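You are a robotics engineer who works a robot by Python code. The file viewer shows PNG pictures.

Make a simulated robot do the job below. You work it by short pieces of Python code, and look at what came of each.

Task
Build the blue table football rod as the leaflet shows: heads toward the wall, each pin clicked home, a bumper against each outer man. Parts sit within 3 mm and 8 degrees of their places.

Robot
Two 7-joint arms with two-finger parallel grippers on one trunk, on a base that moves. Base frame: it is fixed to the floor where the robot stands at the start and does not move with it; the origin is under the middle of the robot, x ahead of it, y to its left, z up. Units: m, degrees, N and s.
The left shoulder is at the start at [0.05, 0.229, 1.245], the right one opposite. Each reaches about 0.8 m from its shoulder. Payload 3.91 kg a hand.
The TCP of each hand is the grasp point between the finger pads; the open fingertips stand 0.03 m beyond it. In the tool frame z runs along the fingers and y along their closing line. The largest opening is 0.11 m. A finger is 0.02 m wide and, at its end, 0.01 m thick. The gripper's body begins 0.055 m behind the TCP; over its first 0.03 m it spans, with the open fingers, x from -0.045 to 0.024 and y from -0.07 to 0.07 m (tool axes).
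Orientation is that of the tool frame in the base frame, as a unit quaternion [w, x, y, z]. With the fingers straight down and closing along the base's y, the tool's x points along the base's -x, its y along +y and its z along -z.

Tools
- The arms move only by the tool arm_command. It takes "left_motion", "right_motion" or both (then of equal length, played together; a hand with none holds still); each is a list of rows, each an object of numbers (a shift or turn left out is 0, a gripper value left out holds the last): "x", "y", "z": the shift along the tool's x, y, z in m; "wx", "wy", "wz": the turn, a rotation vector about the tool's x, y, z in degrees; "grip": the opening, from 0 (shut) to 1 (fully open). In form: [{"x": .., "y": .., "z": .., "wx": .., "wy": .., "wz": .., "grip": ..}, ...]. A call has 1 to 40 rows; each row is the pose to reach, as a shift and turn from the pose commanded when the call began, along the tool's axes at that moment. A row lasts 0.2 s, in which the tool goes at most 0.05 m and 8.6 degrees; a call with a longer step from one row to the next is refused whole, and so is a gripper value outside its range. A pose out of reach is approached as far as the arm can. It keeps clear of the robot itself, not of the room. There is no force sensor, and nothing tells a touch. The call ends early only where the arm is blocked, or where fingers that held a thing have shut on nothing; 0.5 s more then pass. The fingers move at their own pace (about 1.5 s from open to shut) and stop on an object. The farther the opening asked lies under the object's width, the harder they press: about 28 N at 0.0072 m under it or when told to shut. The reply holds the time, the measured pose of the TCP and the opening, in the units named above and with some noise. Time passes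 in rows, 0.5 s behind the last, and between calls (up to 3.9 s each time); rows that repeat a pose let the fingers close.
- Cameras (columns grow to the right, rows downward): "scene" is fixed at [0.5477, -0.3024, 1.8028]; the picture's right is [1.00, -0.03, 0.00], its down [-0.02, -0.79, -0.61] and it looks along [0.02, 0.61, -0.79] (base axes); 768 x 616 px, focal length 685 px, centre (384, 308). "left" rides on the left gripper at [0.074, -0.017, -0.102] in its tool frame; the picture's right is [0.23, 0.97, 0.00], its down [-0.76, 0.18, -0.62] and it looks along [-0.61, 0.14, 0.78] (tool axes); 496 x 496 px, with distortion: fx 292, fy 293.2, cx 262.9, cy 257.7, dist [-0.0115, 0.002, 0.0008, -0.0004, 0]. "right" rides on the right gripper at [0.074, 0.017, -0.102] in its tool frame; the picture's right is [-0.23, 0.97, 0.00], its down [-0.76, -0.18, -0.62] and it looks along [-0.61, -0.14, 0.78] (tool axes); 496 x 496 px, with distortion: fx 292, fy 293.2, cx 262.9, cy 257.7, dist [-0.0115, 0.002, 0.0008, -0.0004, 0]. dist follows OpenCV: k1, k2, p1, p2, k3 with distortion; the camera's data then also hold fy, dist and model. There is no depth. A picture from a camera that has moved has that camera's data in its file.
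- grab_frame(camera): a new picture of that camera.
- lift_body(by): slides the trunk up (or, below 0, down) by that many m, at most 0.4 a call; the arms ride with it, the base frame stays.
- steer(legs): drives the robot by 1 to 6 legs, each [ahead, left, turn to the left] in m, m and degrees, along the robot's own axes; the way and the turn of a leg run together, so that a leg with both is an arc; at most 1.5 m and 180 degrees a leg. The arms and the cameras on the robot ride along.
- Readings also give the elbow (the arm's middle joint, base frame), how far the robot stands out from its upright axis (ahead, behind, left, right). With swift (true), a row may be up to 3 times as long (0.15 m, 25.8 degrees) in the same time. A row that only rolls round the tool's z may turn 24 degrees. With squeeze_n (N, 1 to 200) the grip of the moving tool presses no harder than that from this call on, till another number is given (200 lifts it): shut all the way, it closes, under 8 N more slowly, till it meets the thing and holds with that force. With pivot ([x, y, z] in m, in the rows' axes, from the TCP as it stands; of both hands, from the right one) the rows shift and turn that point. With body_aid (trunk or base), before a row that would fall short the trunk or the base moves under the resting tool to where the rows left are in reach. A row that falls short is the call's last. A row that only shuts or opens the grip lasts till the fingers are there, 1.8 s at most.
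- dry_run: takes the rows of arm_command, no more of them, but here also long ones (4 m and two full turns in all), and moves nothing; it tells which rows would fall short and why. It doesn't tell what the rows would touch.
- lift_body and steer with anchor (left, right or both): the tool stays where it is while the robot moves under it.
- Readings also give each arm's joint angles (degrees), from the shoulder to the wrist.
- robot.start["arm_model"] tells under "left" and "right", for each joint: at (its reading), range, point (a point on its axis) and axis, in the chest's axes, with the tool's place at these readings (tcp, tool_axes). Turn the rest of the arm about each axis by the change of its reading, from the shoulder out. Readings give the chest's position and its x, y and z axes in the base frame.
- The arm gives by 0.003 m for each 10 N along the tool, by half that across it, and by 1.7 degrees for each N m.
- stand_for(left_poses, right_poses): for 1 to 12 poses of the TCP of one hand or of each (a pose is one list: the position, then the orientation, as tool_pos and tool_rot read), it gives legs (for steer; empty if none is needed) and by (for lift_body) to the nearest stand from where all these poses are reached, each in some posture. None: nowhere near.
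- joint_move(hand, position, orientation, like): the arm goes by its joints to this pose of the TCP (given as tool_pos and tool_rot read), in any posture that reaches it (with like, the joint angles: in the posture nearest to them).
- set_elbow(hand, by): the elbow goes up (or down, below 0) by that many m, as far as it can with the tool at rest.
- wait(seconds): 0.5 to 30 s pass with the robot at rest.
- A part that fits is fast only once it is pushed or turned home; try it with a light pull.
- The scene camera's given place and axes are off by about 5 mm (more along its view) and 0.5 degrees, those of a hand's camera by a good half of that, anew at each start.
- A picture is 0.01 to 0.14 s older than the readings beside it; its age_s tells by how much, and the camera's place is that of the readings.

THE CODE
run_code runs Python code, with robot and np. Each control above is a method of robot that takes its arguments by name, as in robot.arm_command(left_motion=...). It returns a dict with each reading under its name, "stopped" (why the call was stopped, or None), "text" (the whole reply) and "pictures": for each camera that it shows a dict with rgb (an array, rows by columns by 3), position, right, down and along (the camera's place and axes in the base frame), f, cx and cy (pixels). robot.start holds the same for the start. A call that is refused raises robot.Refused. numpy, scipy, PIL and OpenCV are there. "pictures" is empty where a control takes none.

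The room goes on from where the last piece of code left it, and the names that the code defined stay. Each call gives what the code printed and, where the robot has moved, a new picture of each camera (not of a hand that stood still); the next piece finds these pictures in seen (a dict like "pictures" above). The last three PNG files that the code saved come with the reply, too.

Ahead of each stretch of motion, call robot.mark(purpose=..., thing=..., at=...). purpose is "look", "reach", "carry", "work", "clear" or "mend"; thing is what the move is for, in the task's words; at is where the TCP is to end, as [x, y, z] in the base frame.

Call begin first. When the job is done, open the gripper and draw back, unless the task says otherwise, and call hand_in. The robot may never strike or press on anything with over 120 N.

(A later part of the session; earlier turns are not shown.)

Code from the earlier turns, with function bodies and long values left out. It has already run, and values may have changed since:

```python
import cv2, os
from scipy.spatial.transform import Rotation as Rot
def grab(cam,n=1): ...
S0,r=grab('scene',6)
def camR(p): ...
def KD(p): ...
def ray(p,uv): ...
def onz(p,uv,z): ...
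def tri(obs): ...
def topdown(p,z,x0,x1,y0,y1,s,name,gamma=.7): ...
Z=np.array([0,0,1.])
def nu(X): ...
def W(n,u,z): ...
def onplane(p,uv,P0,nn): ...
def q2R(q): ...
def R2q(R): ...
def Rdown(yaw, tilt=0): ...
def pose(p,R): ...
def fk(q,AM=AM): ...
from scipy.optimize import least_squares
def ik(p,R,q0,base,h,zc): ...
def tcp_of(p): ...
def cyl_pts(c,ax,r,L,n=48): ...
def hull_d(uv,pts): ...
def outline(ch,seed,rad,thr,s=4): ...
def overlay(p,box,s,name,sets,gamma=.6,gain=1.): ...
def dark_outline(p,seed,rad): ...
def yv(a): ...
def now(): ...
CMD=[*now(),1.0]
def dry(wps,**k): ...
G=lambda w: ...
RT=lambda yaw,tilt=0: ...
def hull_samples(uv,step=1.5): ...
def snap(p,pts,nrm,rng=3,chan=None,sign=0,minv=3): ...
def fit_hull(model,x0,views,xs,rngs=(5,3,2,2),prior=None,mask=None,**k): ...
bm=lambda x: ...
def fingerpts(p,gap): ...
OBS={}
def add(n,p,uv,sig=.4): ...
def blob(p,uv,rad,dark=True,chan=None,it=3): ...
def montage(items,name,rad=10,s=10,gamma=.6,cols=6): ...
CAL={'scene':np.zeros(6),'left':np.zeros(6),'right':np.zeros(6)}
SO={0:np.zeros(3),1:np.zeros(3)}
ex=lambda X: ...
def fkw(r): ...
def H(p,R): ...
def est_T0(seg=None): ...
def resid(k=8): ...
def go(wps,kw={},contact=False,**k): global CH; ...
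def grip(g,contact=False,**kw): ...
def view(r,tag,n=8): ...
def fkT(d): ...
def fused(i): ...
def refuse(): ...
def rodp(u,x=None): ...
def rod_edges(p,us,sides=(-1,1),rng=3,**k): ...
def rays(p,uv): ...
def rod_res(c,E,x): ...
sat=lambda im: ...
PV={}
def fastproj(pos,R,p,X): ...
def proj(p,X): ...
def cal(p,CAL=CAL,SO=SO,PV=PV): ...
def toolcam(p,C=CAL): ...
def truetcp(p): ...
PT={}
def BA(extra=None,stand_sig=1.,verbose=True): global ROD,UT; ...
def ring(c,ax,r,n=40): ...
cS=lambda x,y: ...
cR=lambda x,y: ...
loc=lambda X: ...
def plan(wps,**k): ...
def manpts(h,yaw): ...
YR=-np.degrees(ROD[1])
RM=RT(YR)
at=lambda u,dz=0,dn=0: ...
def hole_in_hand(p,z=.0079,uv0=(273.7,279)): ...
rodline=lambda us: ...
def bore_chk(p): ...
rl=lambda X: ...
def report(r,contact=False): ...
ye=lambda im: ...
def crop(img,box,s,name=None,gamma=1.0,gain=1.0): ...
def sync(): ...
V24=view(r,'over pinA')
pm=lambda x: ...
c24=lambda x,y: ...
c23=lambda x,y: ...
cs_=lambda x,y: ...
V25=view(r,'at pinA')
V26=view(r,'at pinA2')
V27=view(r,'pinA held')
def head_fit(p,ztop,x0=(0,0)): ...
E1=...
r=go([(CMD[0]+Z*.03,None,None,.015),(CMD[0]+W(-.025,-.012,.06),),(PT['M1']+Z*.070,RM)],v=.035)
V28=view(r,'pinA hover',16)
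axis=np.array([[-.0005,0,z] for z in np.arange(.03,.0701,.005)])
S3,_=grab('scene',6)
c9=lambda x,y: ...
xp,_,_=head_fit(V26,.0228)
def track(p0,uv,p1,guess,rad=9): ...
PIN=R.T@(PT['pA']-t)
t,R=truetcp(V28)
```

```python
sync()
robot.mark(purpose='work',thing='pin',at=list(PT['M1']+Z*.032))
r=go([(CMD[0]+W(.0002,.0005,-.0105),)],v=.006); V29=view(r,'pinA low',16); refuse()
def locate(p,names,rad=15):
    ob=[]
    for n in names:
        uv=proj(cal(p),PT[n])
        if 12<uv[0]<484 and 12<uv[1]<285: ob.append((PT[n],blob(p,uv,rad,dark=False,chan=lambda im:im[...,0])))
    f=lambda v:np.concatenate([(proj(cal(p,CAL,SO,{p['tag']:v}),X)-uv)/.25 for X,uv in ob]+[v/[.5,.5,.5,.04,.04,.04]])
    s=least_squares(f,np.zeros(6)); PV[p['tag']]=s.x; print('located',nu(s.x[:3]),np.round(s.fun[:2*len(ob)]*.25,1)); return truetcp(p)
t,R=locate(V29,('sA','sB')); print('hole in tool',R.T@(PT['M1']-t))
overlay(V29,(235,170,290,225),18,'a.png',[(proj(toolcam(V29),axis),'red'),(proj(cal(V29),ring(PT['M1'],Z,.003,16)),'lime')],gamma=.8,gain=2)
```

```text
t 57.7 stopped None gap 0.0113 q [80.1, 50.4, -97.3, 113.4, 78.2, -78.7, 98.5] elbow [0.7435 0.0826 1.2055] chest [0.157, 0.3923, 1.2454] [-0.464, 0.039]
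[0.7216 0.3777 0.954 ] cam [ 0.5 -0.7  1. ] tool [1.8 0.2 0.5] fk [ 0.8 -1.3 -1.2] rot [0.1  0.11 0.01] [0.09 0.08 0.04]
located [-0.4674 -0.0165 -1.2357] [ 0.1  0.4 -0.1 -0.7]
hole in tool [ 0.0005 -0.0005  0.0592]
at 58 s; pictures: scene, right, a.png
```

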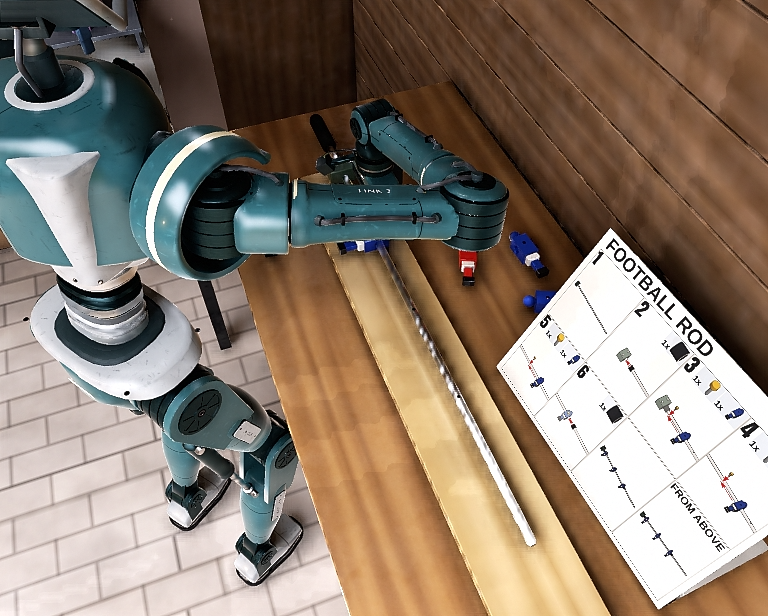

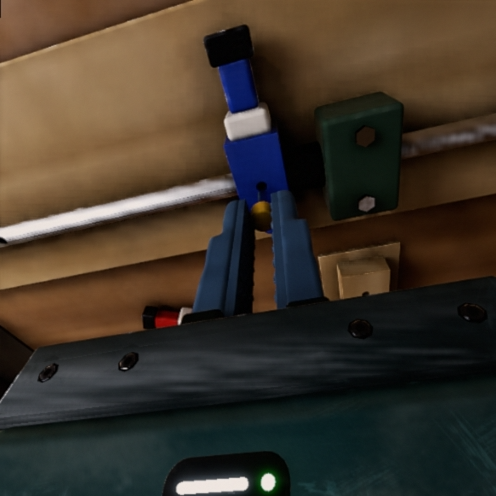

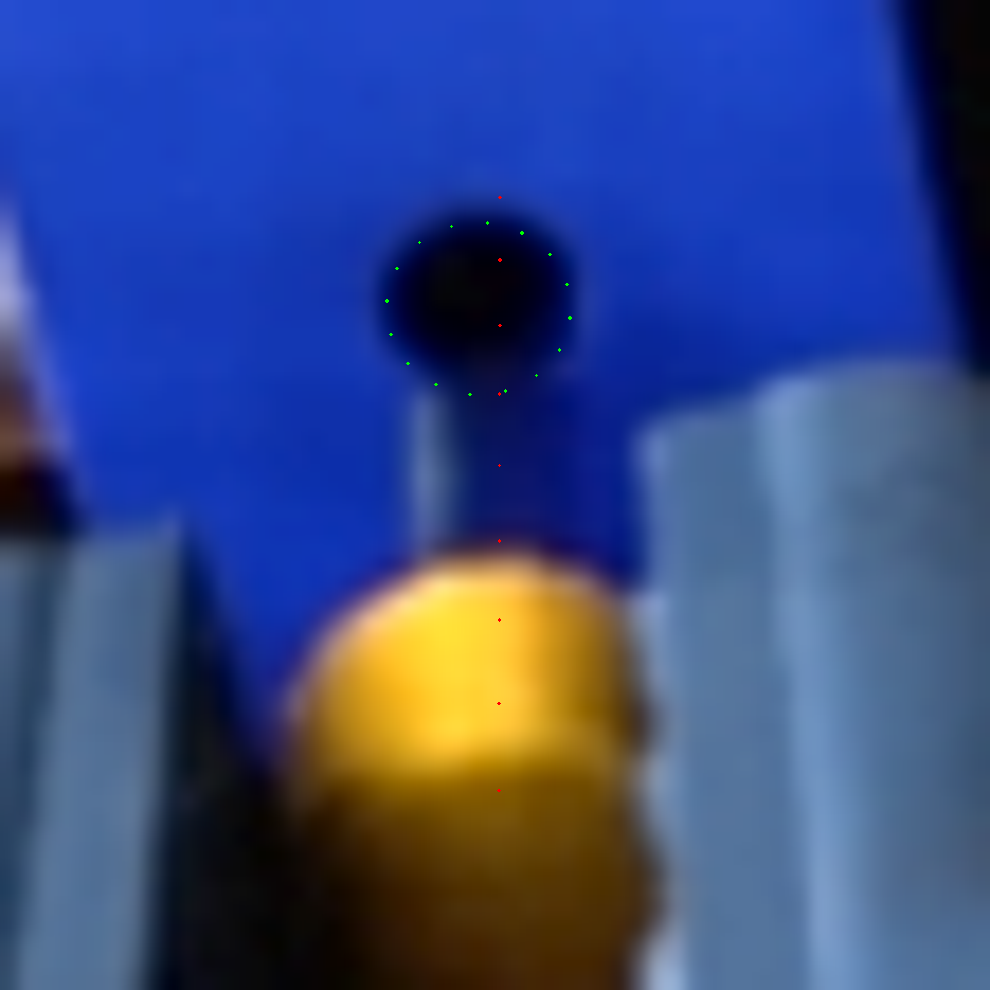

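```python
sync()
r=go([(CMD[0]+W(-.0005,-.0005,-.003),),(CMD[0]+W(-.0005,-.0005,-.009),)],v=.003,contact=True); V30=view(r,'pinA in1',16); refuse()
t,R=locate(V30,('sA','sB')); print('hole in tool',R.T@(PT['M1']-t))
overlay(V30,(235,170,290,235),15,'a.png',[(proj(toolcam(V30),axis),'red'),(proj(cal(V30),ring(PT['M1'],Z,.003,16)),'lime')],gamma=.8,gain=2)
```

```text
t 58.9 stopped None gap 0.0113 q [79.1, 50.1, -97.7, 112.9, 77.1, -78.0, 98.6] elbow [0.7441 0.0816 1.2017] chest [0.157, 0.3923, 1.2454] [-0.464, 0.039]
[0.7211 0.3772 0.945 ] cam [ 0.1  0.5 -0.1] tool [0.7 0.5 0.9] fk [ 1.1 -1.1 -0.9] rot [ 0.03  0.05 -0.01] [0.09 0.08 0.04]
located [-0.6955 -0.4634  1.0176] [ 0.4 -0.7 -0.5  0.9]
hole in tool [-0.0004  0.0001  0.0525]
at 59 s; pictures: scene, right, a.png
```

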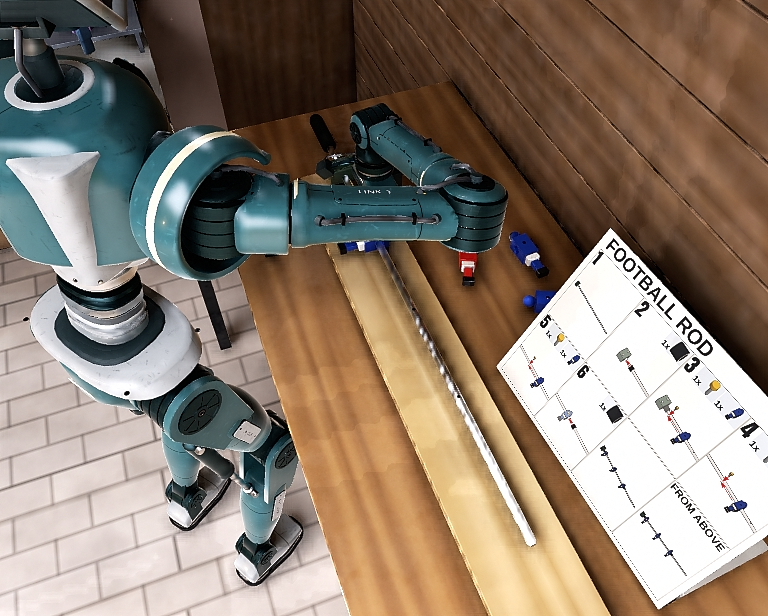

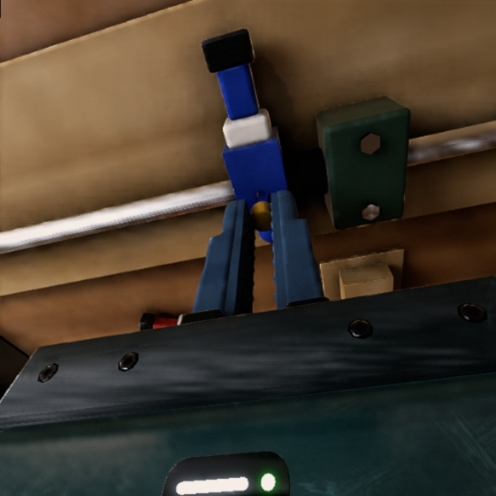

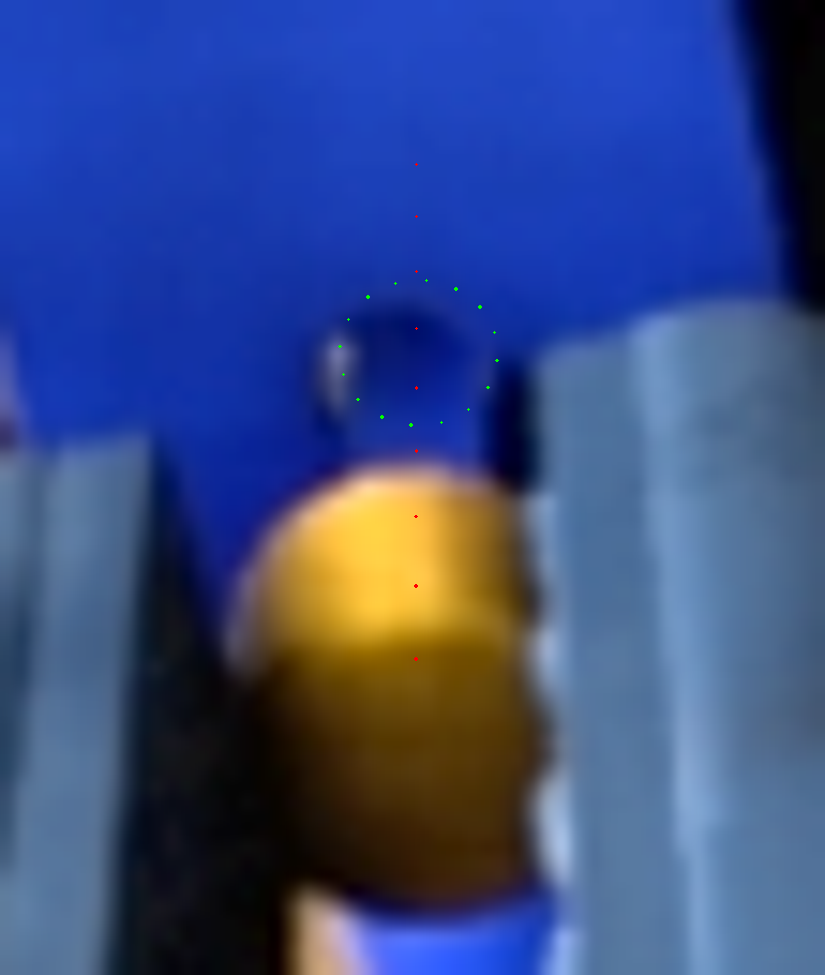

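```python
PV.pop('pinA in1');PV.pop('pinA low')
r=go([(CMD[0]+W(-.0001,-.0012,-.001),),(CMD[0]+W(-.0002,-.0013,-.009),)],v=.003,contact=True); V31=view(r,'pinA in2',12); refuse()
t,R=truetcp(V31); print('hole in tool',R.T@(PT['M1']-t),R.T@(PT['h1']-t))
overlay(V31,(200,110,330,260),7,'a.png',[(proj(cal(V31),manpts(PT['h1']+Z*.006,19.2+YR)),'lime')],gamma=.7,gain=1.6)
```

```text
t 60.4 stopped None gap 0.0112 q [78.2, 49.9, -98.1, 112.5, 76.1, -77.1, 98.6] elbow [0.7433 0.0853 1.1953] chest [0.1568, 0.3922, 1.2454] [-0.464, 0.039]
[0.7209 0.3759 0.936 ] cam [-1.4  1.3  0.9] tool [-1.1  0.7  0.7] fk [0.8 0.1 0.1] rot [0.03 0.19 0.03] [0.09 0.08 0.04]
hole in tool [-0.001   0.0001  0.0432] [-0.0011 -0.0011  0.0488]
at 60 s; pictures: scene, right, a.png
```

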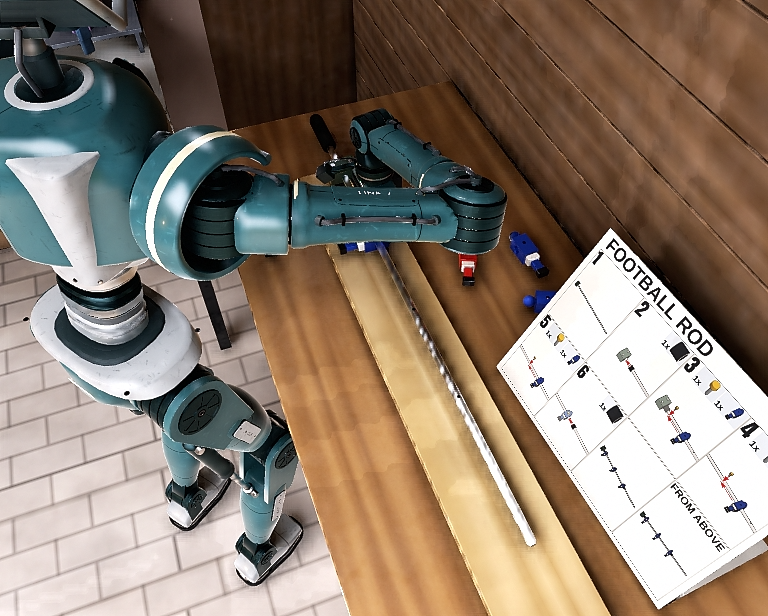

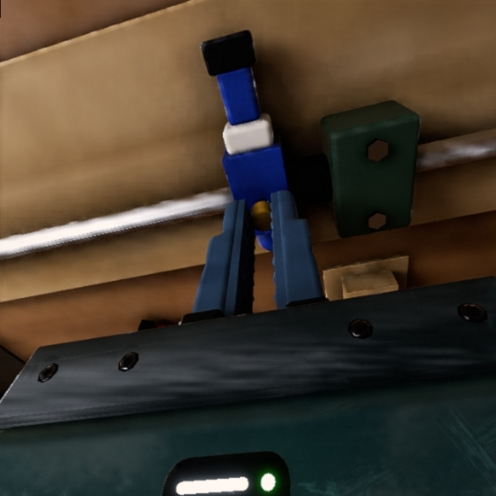

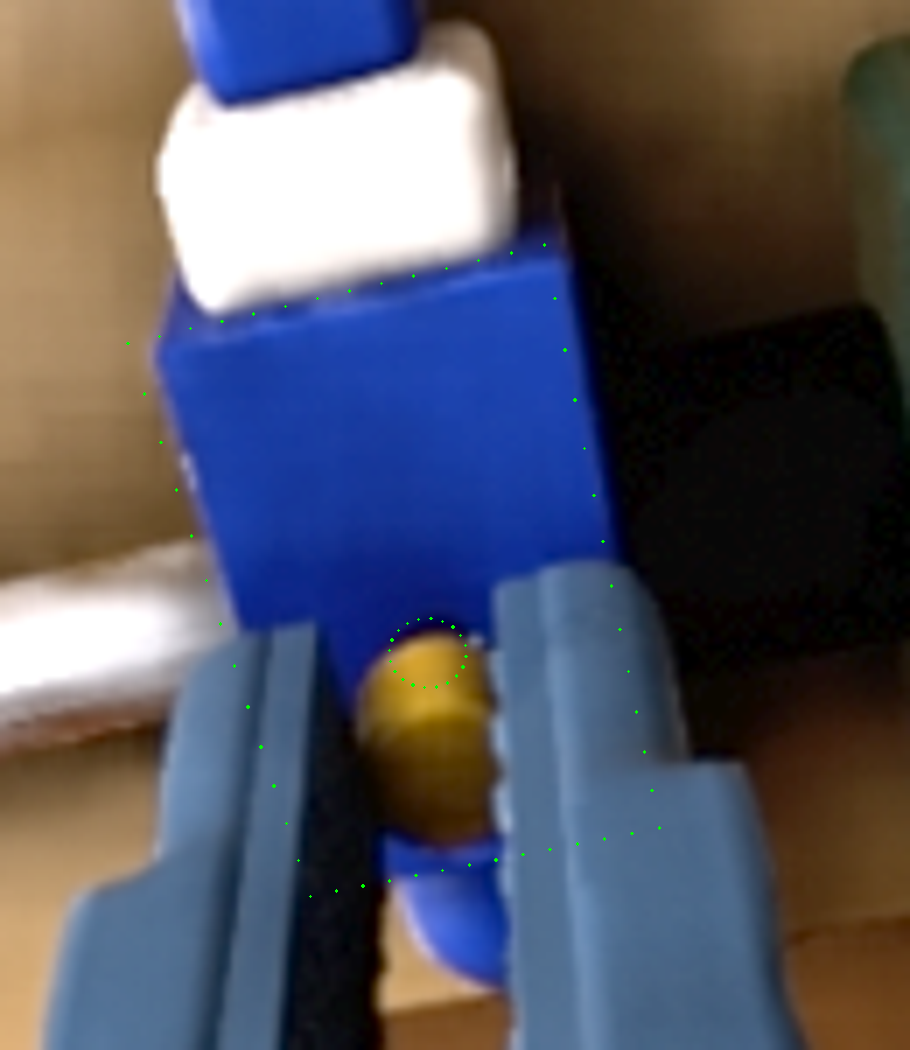

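```python
r=go([(CMD[0]+W(0,0,-.0155),)],v=.004,contact=True); V32=view(r,'pinA in3',12); refuse()
t,R=truetcp(V32); print('hole in tool',R.T@(PT['M1']-t),R.T@(PT['h1']-t))
overlay(V32,(200,110,330,260),7,'a.png',[(proj(cal(V32),manpts(PT['h1']+Z*.006,19.2+YR)),'lime')],gamma=.7,gain=1.6)
```

```text
t 61.7 stopped None gap 0.0112 q [76.8, 49.6, -98.5, 111.8, 74.7, -76.0, 98.6] elbow [0.7429 0.0867 1.1961] chest [0.155, 0.3924, 1.2444] [-0.464, 0.039]
[0.7209 0.3759 0.9205] cam [-0.5 -0.4  6.9] tool [ 0.2 -0.3  4.4] fk [ 0.3 -0.4  4.2] rot [ 0.17 -0.04  0.01] [ 0.05 -0.15  0.04]
hole in tool [-0.0005  0.0012  0.0321] [-0.0006 -0.0001  0.0378]
at 62 s; pictures: scene, right, a.png
```

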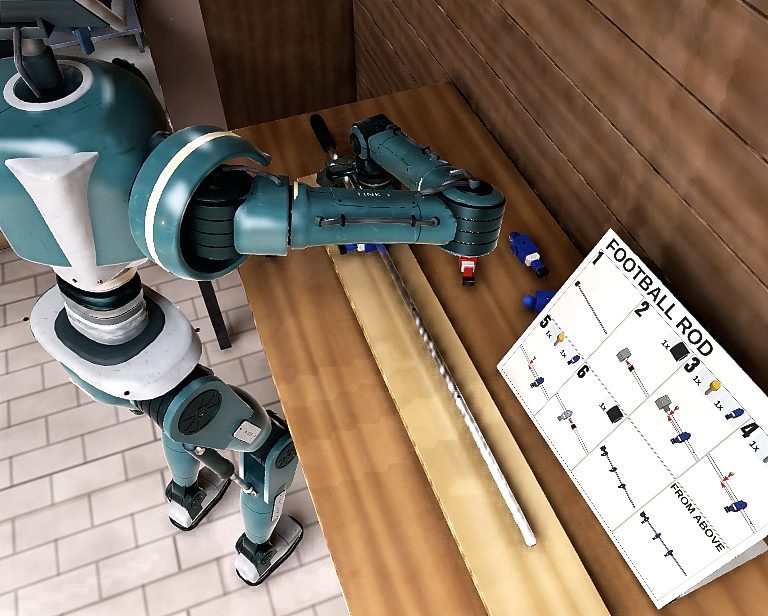

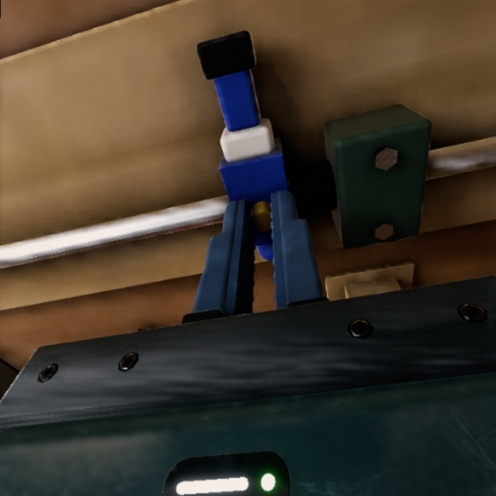

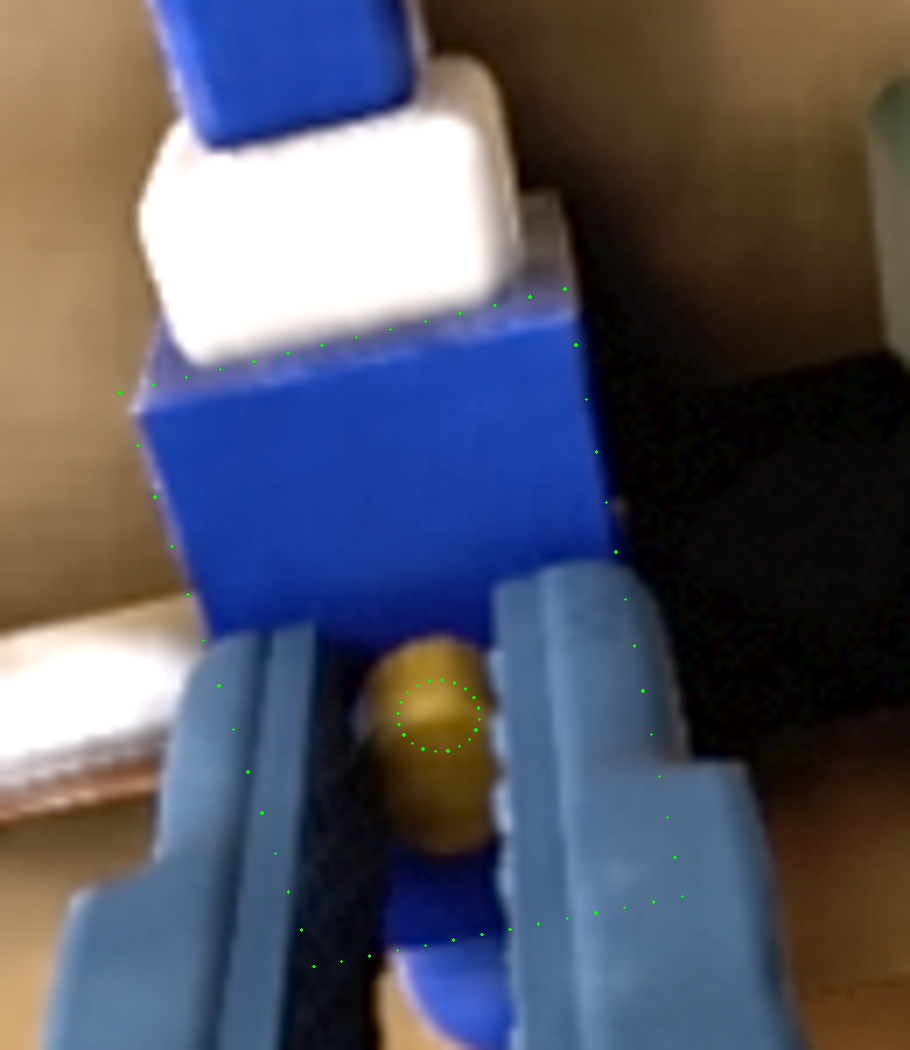

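```python
r=go([(CMD[0]+W(0,0,.0083),)],v=.004,contact=True); V33=view(r,'pinA pull',12); refuse()
t,R=truetcp(V33); print('hole in tool',R.T@(PT['M1']-t))
for uv in [(386,158),(384,232),(252,33),(198,45),(222,135),(429,125),(262,226)]:
    q,sc=track(V32,uv,V33,uv,12); print(uv,q-uv,round(sc,2))
overlay(V33,(200,110,330,260),7,'a.png',[(proj(cal(V33),manpts(PT['h1']+Z*.006,19.2+YR)),'lime')],gamma=.7,gain=1.6)
```

```text
t 62.6 stopped None gap 0.0112 q [76.8, 49.7, -98.4, 111.9, 74.9, -76.2, 98.5] elbow [0.7429 0.0867 1.1961] chest [0.1559, 0.3948, 1.2445] [-0.464, 0.039]
[0.7209 0.3759 0.9288] cam [-1.6  0.5 -2. ] tool [ 0.3 -0.4 -3.9] fk [-0.1 -1.2 -3.5] rot [0.08 0.13 0.05] [ 0.34  0.15 -0.08]
hole in tool [-0.0011  0.0013  0.0322]
(386, 158) [ 0.3636 -0.1818] 0.97
(384, 232) [0.2727 0.1818] 0.99
(252, 33) [0.5455 0.5455] 0.97
(198, 45) [ 0.4545 -0.2727] 1.0
(222, 135) [0.1818 0.3636] 1.0
(429, 125) [ 0.3636 -0.5455] 0.98
(262, 226) [ 0.0909 -0.2727] 1.0
at 63 s; pictures: scene, a.png
```

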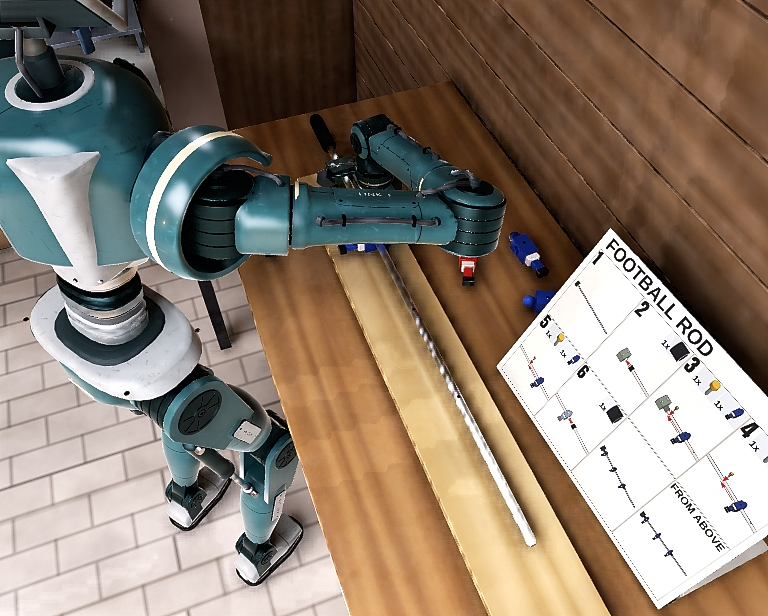

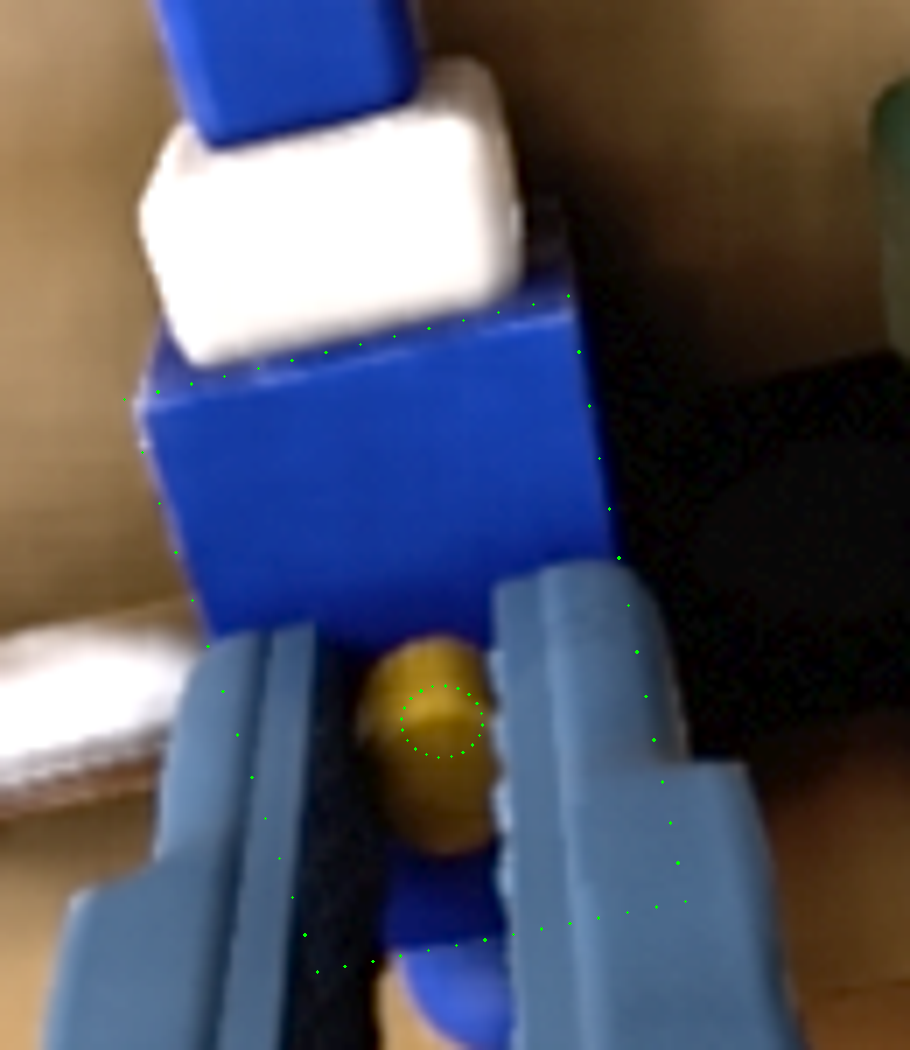

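```python
cs=cal(S0); c7=lambda x,y:(x/7+399.5,y/7+159.5)
h2=onz(cs,c7(869,576),.876); ft=onz(cs,c7(990,785),.870); hd=onz(cs,c7(806,538),.863)
y2=np.degrees(np.arctan2(*(h2-ft)[1::-1])); print(nu(h2),y2-19.2,np.degrees(np.arctan2(*(hd-ft)[1::-1]))-19.2)
g2=h2-yv(y2)*.0255
sync()
w=[(CMD[0]+Z*.022,None,G(.03),.025),(W(.85,.31,.96),RT(45),G(.05)),(np.r_[g2[:2],.935],Rdown(y2),G(.055))]
dry(w+[(np.r_[g2[:2],.884],)],w=8.3,v=.045)
robot.mark(purpose='clear',thing='pin',at=list(CMD[0]+Z*.022))
r=grip(G(.026),contact=True); V34=view(r,'pinA released')
crop(V34['rgb'],(180,110,360,290),6,'a.png',.6,1.3)
```

```text
[0.9779 0.2714 0.876 ] 87.763075585731 89.17947505075291
14 every row is in reach
t 63.2 stopped None gap 0.0262 q [77.1, 49.6, -98.3, 112.2, 74.7, -76.6, 98.9] elbow [0.7445 0.0854 1.1963] chest [0.1556, 0.3945, 1.2448] [-0.464, 0.039]
[0.7209 0.3759 0.9288] cam [-1.1  0.1  0.8] tool [-1.1 -0.5  0.4] fk [ 0.1 -0.3 -0.8] rot [-0.08 -0.34  0.02] [ 0.01 -0.38  0.04]
at 63 s; pictures: scene, right, a.png
```

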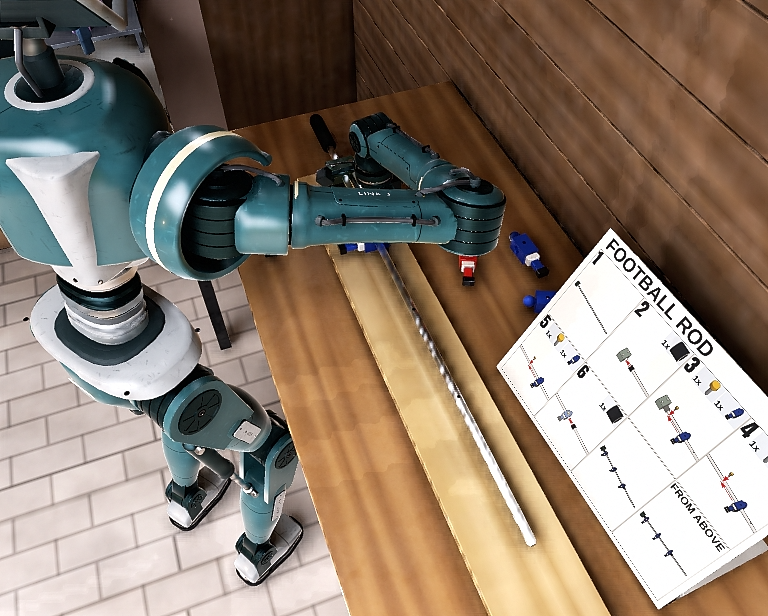

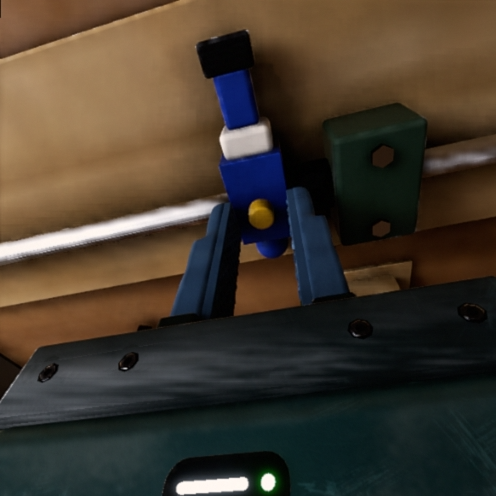

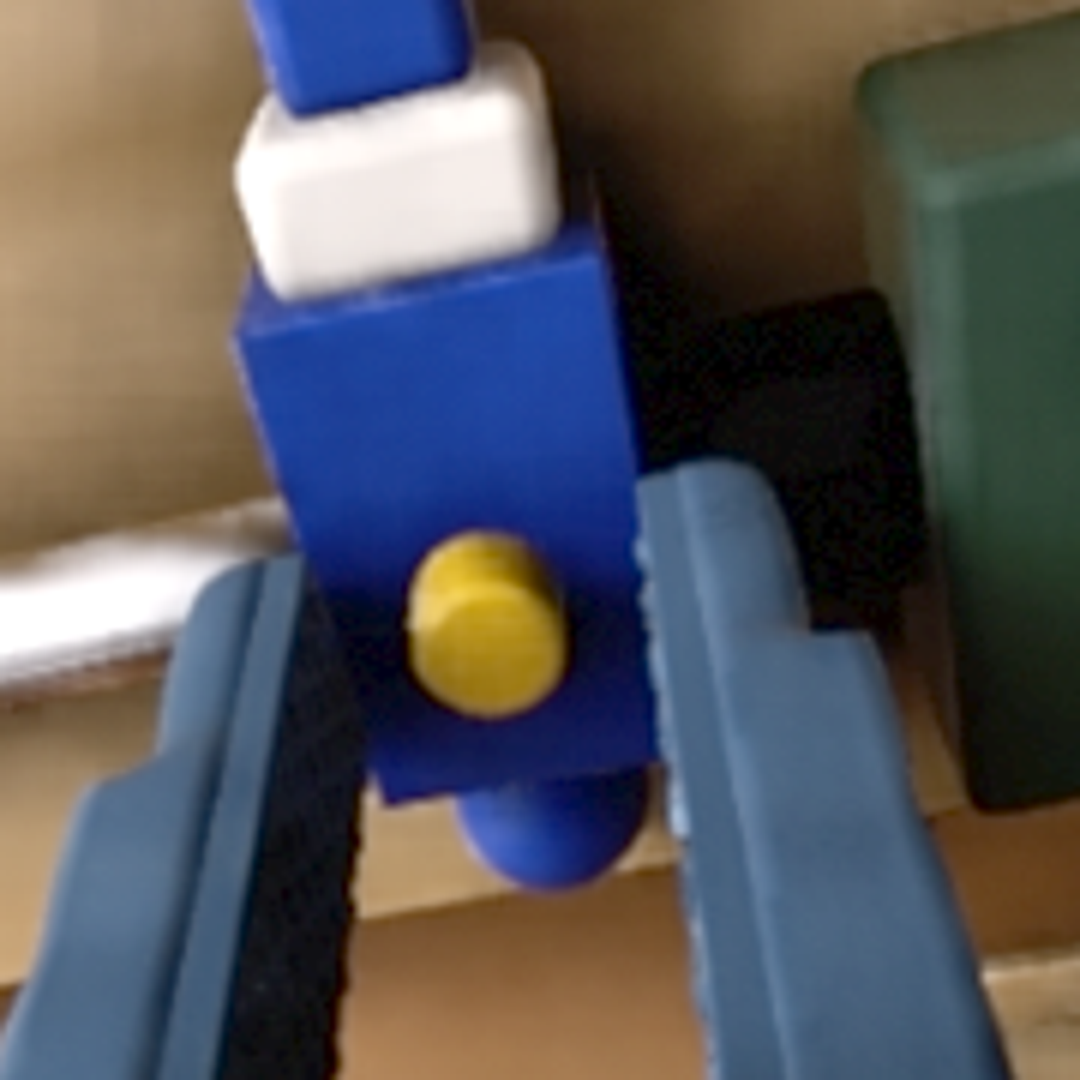

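```python
sync()
robot.mark(purpose='reach',thing='blue man',at=[float(g2[0]),float(g2[1]),.884])
r=go([(CMD[0]+Z*.02,None,G(.03),.025),(W(.91,.275,.96),RT(58),G(.05))],w=8.3,v=.045); V35=view(r,'to m2'); refuse()
crop(V35['rgb'],(0,0,496,340),2.8,'a.png',.5,1.2)
```

```text
t 65.5 stopped None gap 0.0483 q [83.9, 58.3, -98.2, 81.1, 89.0, -76.3, -1.2] elbow [0.734  0.0442 1.223 ] chest [0.1563, 0.3927, 1.244] [-0.464, 0.039]
[0.9096 0.2754 0.9601] cam [-0.6  0.3  0.9] tool [0.2 1.1 0.3] fk [ 0.7 -0.2 -0.1] rot [-0.03  0.16 -0.23] [ 0.11  0.03 -0.05]
at 65 s; pictures: scene, right, a.png
```

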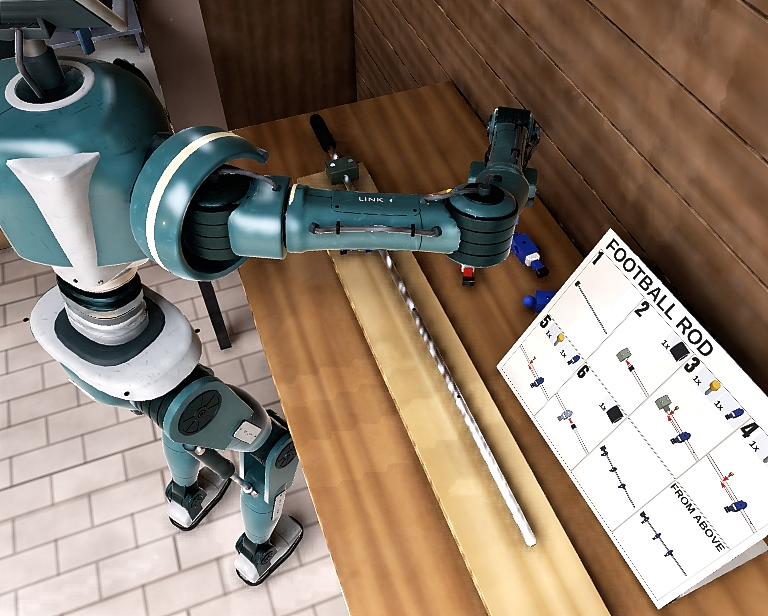

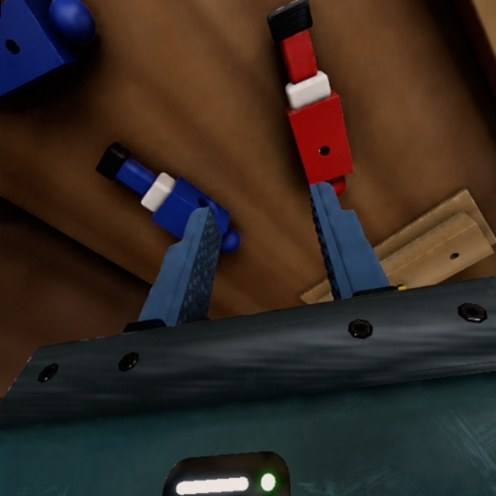

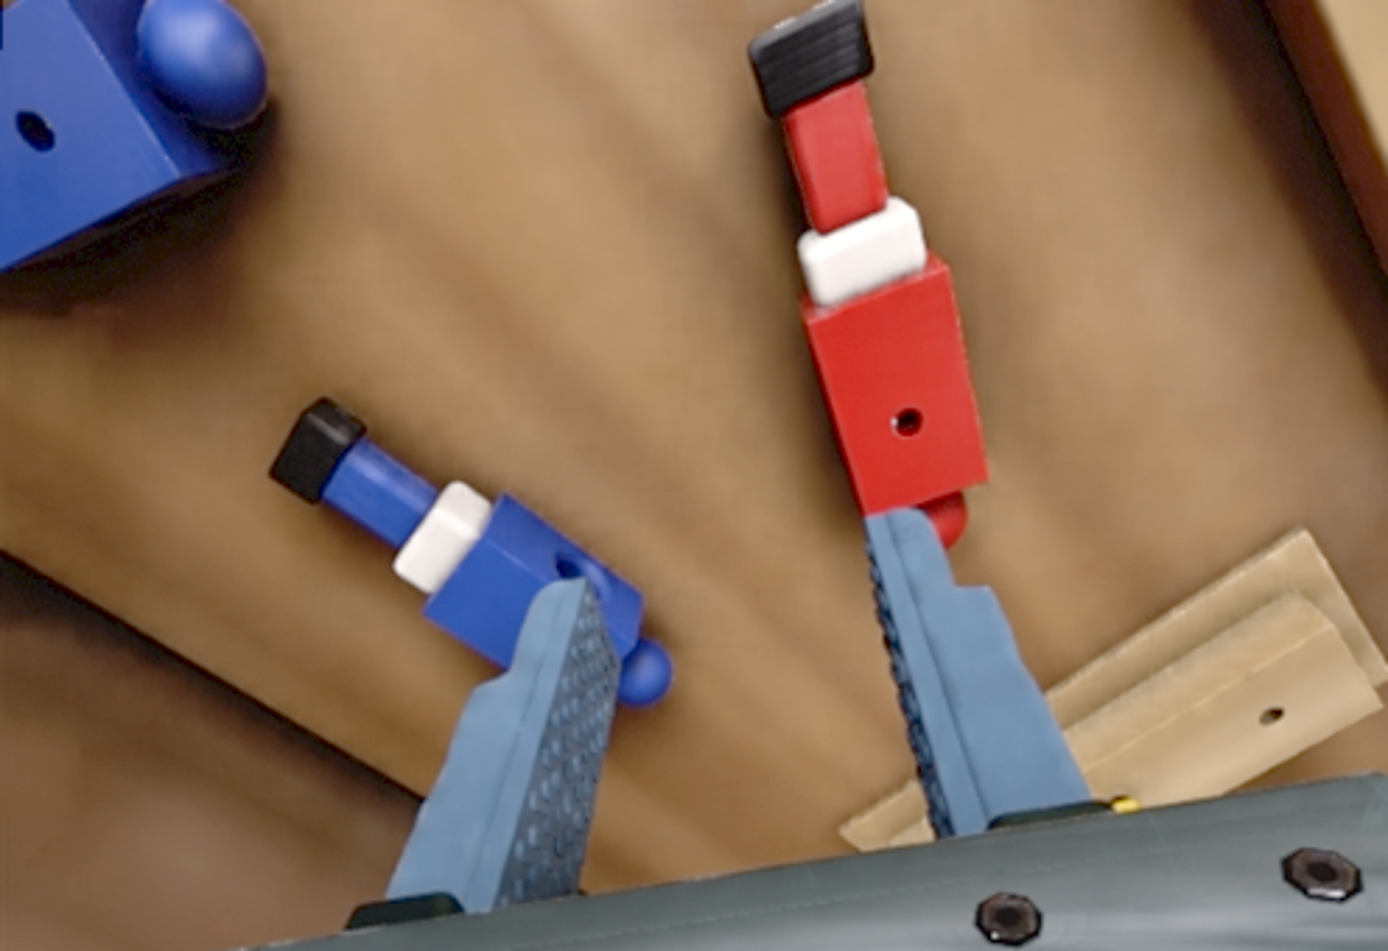

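```python
c=cal(V35); c28=lambda x,y:(x/2.8-.5,y/2.8-.5)
h3m=onz(c,c28(35,131),.8755); a=onz(c,c28(181,177),.8755); b=onz(c,c28(0,271),.8755); d=onz(c,c28(65,0),.8755)
print(nu(h3m),nu(a),nu(b),nu(d),np.degrees(np.arctan2(*nu(a-b)[1::-1])),np.degrees(np.arctan2(*nu(a-d)[1::-1]))+90,nu(onz(c,c28(202,58),.862)))
print('table back edge',nu(onz(c,c28(0,550),.848)),nu(onz(c,c28(420,798),.848)))
sync()
r=go([(np.r_[g2[:2],.935],Rdown(y2+.7),G(.055))],w=8,v=.035); V36=view(r,'over m2'); refuse()
def fit_man(p,h,yaw,z=.8757):
    c=cal(p); uv=blob(p,proj(c,h),9); uv=blob(p,uv,7); h=onz(c,uv,z); R=Rot.from_euler('z',yaw,degrees=True).as_matrix(); ang=[]
    for s in(-1,1):
        Pm=np.array([h+R@[x,s*.015,0] for x in np.linspace(-.024,.017,14)]); a=proj(c,Pm); n=proj(c,Pm+R@[0,s*.001,0])-a; n/=np.linalg.norm(n,axis=1)[:,None]
        e,ok=snap(p,a,n,4); Q=np.array([R.T@(onz(c,q,z)-h) for q in e[ok]]); k=np.polyfit(Q[:,0],Q[:,1],1); ang.append(np.degrees(k[0])); print('side',k*[57.3,1000])
    return h,yaw+ang[0],uv
h2,y2b,uv=fit_man(V36,h2,y2); print(nu(h2),y2b-19.2); add('m2h',V36,uv,.3); add('m2h',S0,c7(869,576),.4)
overlay(V36,(160,60,380,320),4.5,'a.png',[(proj(cal(V36),manpts(h2,y2b)),'red')],gamma=.6)
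```

```text
[0.9533 0.1367 0.8755] [0.9415 0.159  0.8755] [0.9832 0.1392 0.8755] [0.9299 0.1345 0.8755] 154.5311491842171 154.67440391046435 [0.9259 0.1495 0.862 ]
table back edge [1.0803 0.1484 0.848 ] [1.0817 0.2863 0.848 ]
t 66.8 stopped None gap 0.0543 q [79.4, 51.9, -95.6, 58.1, 91.9, -74.7, -48.5] elbow [0.7417 0.075  1.2025] chest [0.1563, 0.3926, 1.2441] [-0.464, 0.039]
[0.9765 0.2462 0.935 ] cam [-0.7 -0.7 -0.7] tool [0.4 0.4 1.5] fk [ 1.2 -1.8 -0. ] rot [ 0.08  0.06 -0.15] [ 0.15 -0.03 -0.1 ]
side [  4.7764 -15.2536]
side [ 2.774  15.5944]
[0.9772 0.2704 0.8757] 92.53913718533323
at 67 s; pictures: scene, right, a.png
```

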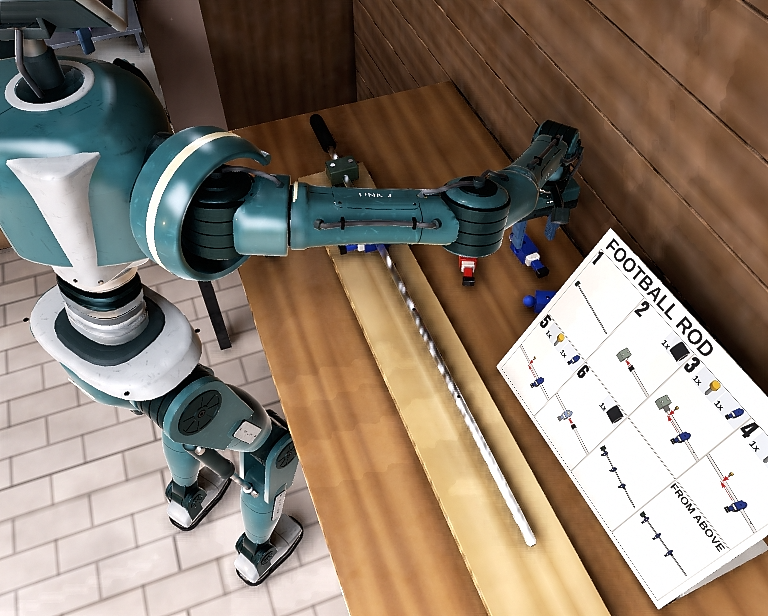

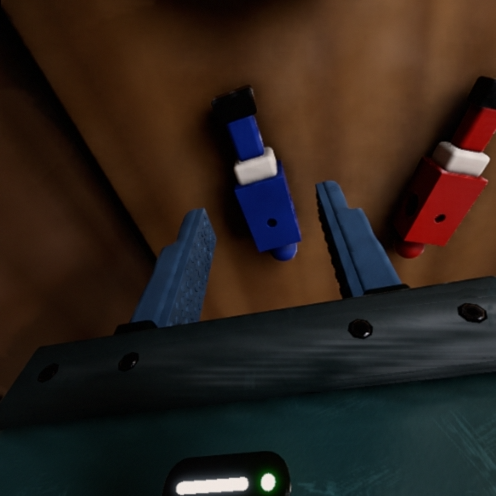

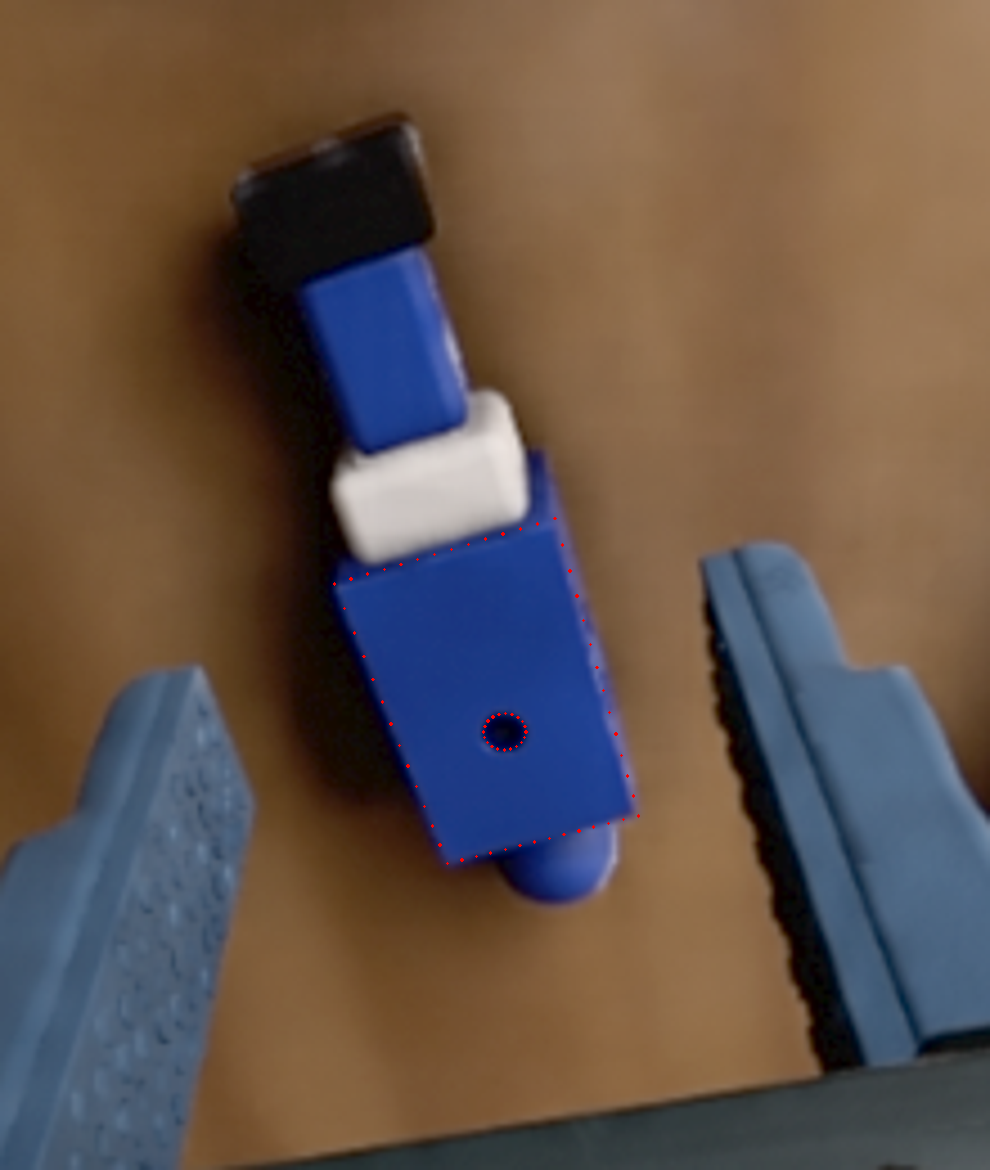

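```python
y2b=19.2+91.8; sync(); g2=h2-yv(y2b)*.0248; g2[2]=.8839
r=go([(g2+Z*.025,Rdown(y2b),G(.048)),(g2,None,G(.043))],v=.02); V37=view(r,'at m2'); refuse()
t,R=truetcp(V37); hh=R.T@(h2-t); print(hh); uv,hh2=hole_in_hand(V37,hh[2],proj(toolcam(V37),hh)); print(uv,hh2)
if abs(hh2[1])<.003 and abs(hh2[0]+.025)<.003:
    r=grip(G(.02)); V38=view(r,'m2 held'); refuse(); print(hole_in_hand(V38,hh[2],uv))
    crop(V38['rgb'],(160,80,380,340),4.5,'a.png',.6)
```

```text
t 68.2 stopped None gap 0.042 q [73.4, 48.3, -94.9, 52.3, 91.6, -69.5, -54.0] elbow [0.7417 0.0937 1.1773] chest [0.1563, 0.3926, 1.2441] [-0.464, 0.039]
[0.9775 0.246  0.8842] cam [-1.5  0.9  1.8] tool [0.3 0.9 1.2] fk [ 0.  -0.3  0.4] rot [-0.12 -0.3  -0.04] [-0.1  -0.2  -0.07]
[-0.0239 -0.0006  0.0096]
[272.4225 273.678 ] [-0.0239 -0.0002  0.0096]
t 68.8 stopped None gap 0.0296 q [73.4, 48.3, -94.9, 52.3, 91.6, -69.5, -54.0] elbow [0.7417 0.0937 1.1773] chest [0.1562, 0.3926, 1.2441] [-0.464, 0.039]
[0.9775 0.2461 0.8844] cam [-1.5  0.9  1.7] tool [0.3 0.8 1. ] fk [ 0.1 -0.4  0.2] rot [-0.11 -0.28 -0.03] [-0.09 -0.18 -0.07]
(array([273.4236, 273.551 ]), array([-0.0239,  0.0003,  0.0096]))
at 69 s; pictures: scene, right, a.png
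```

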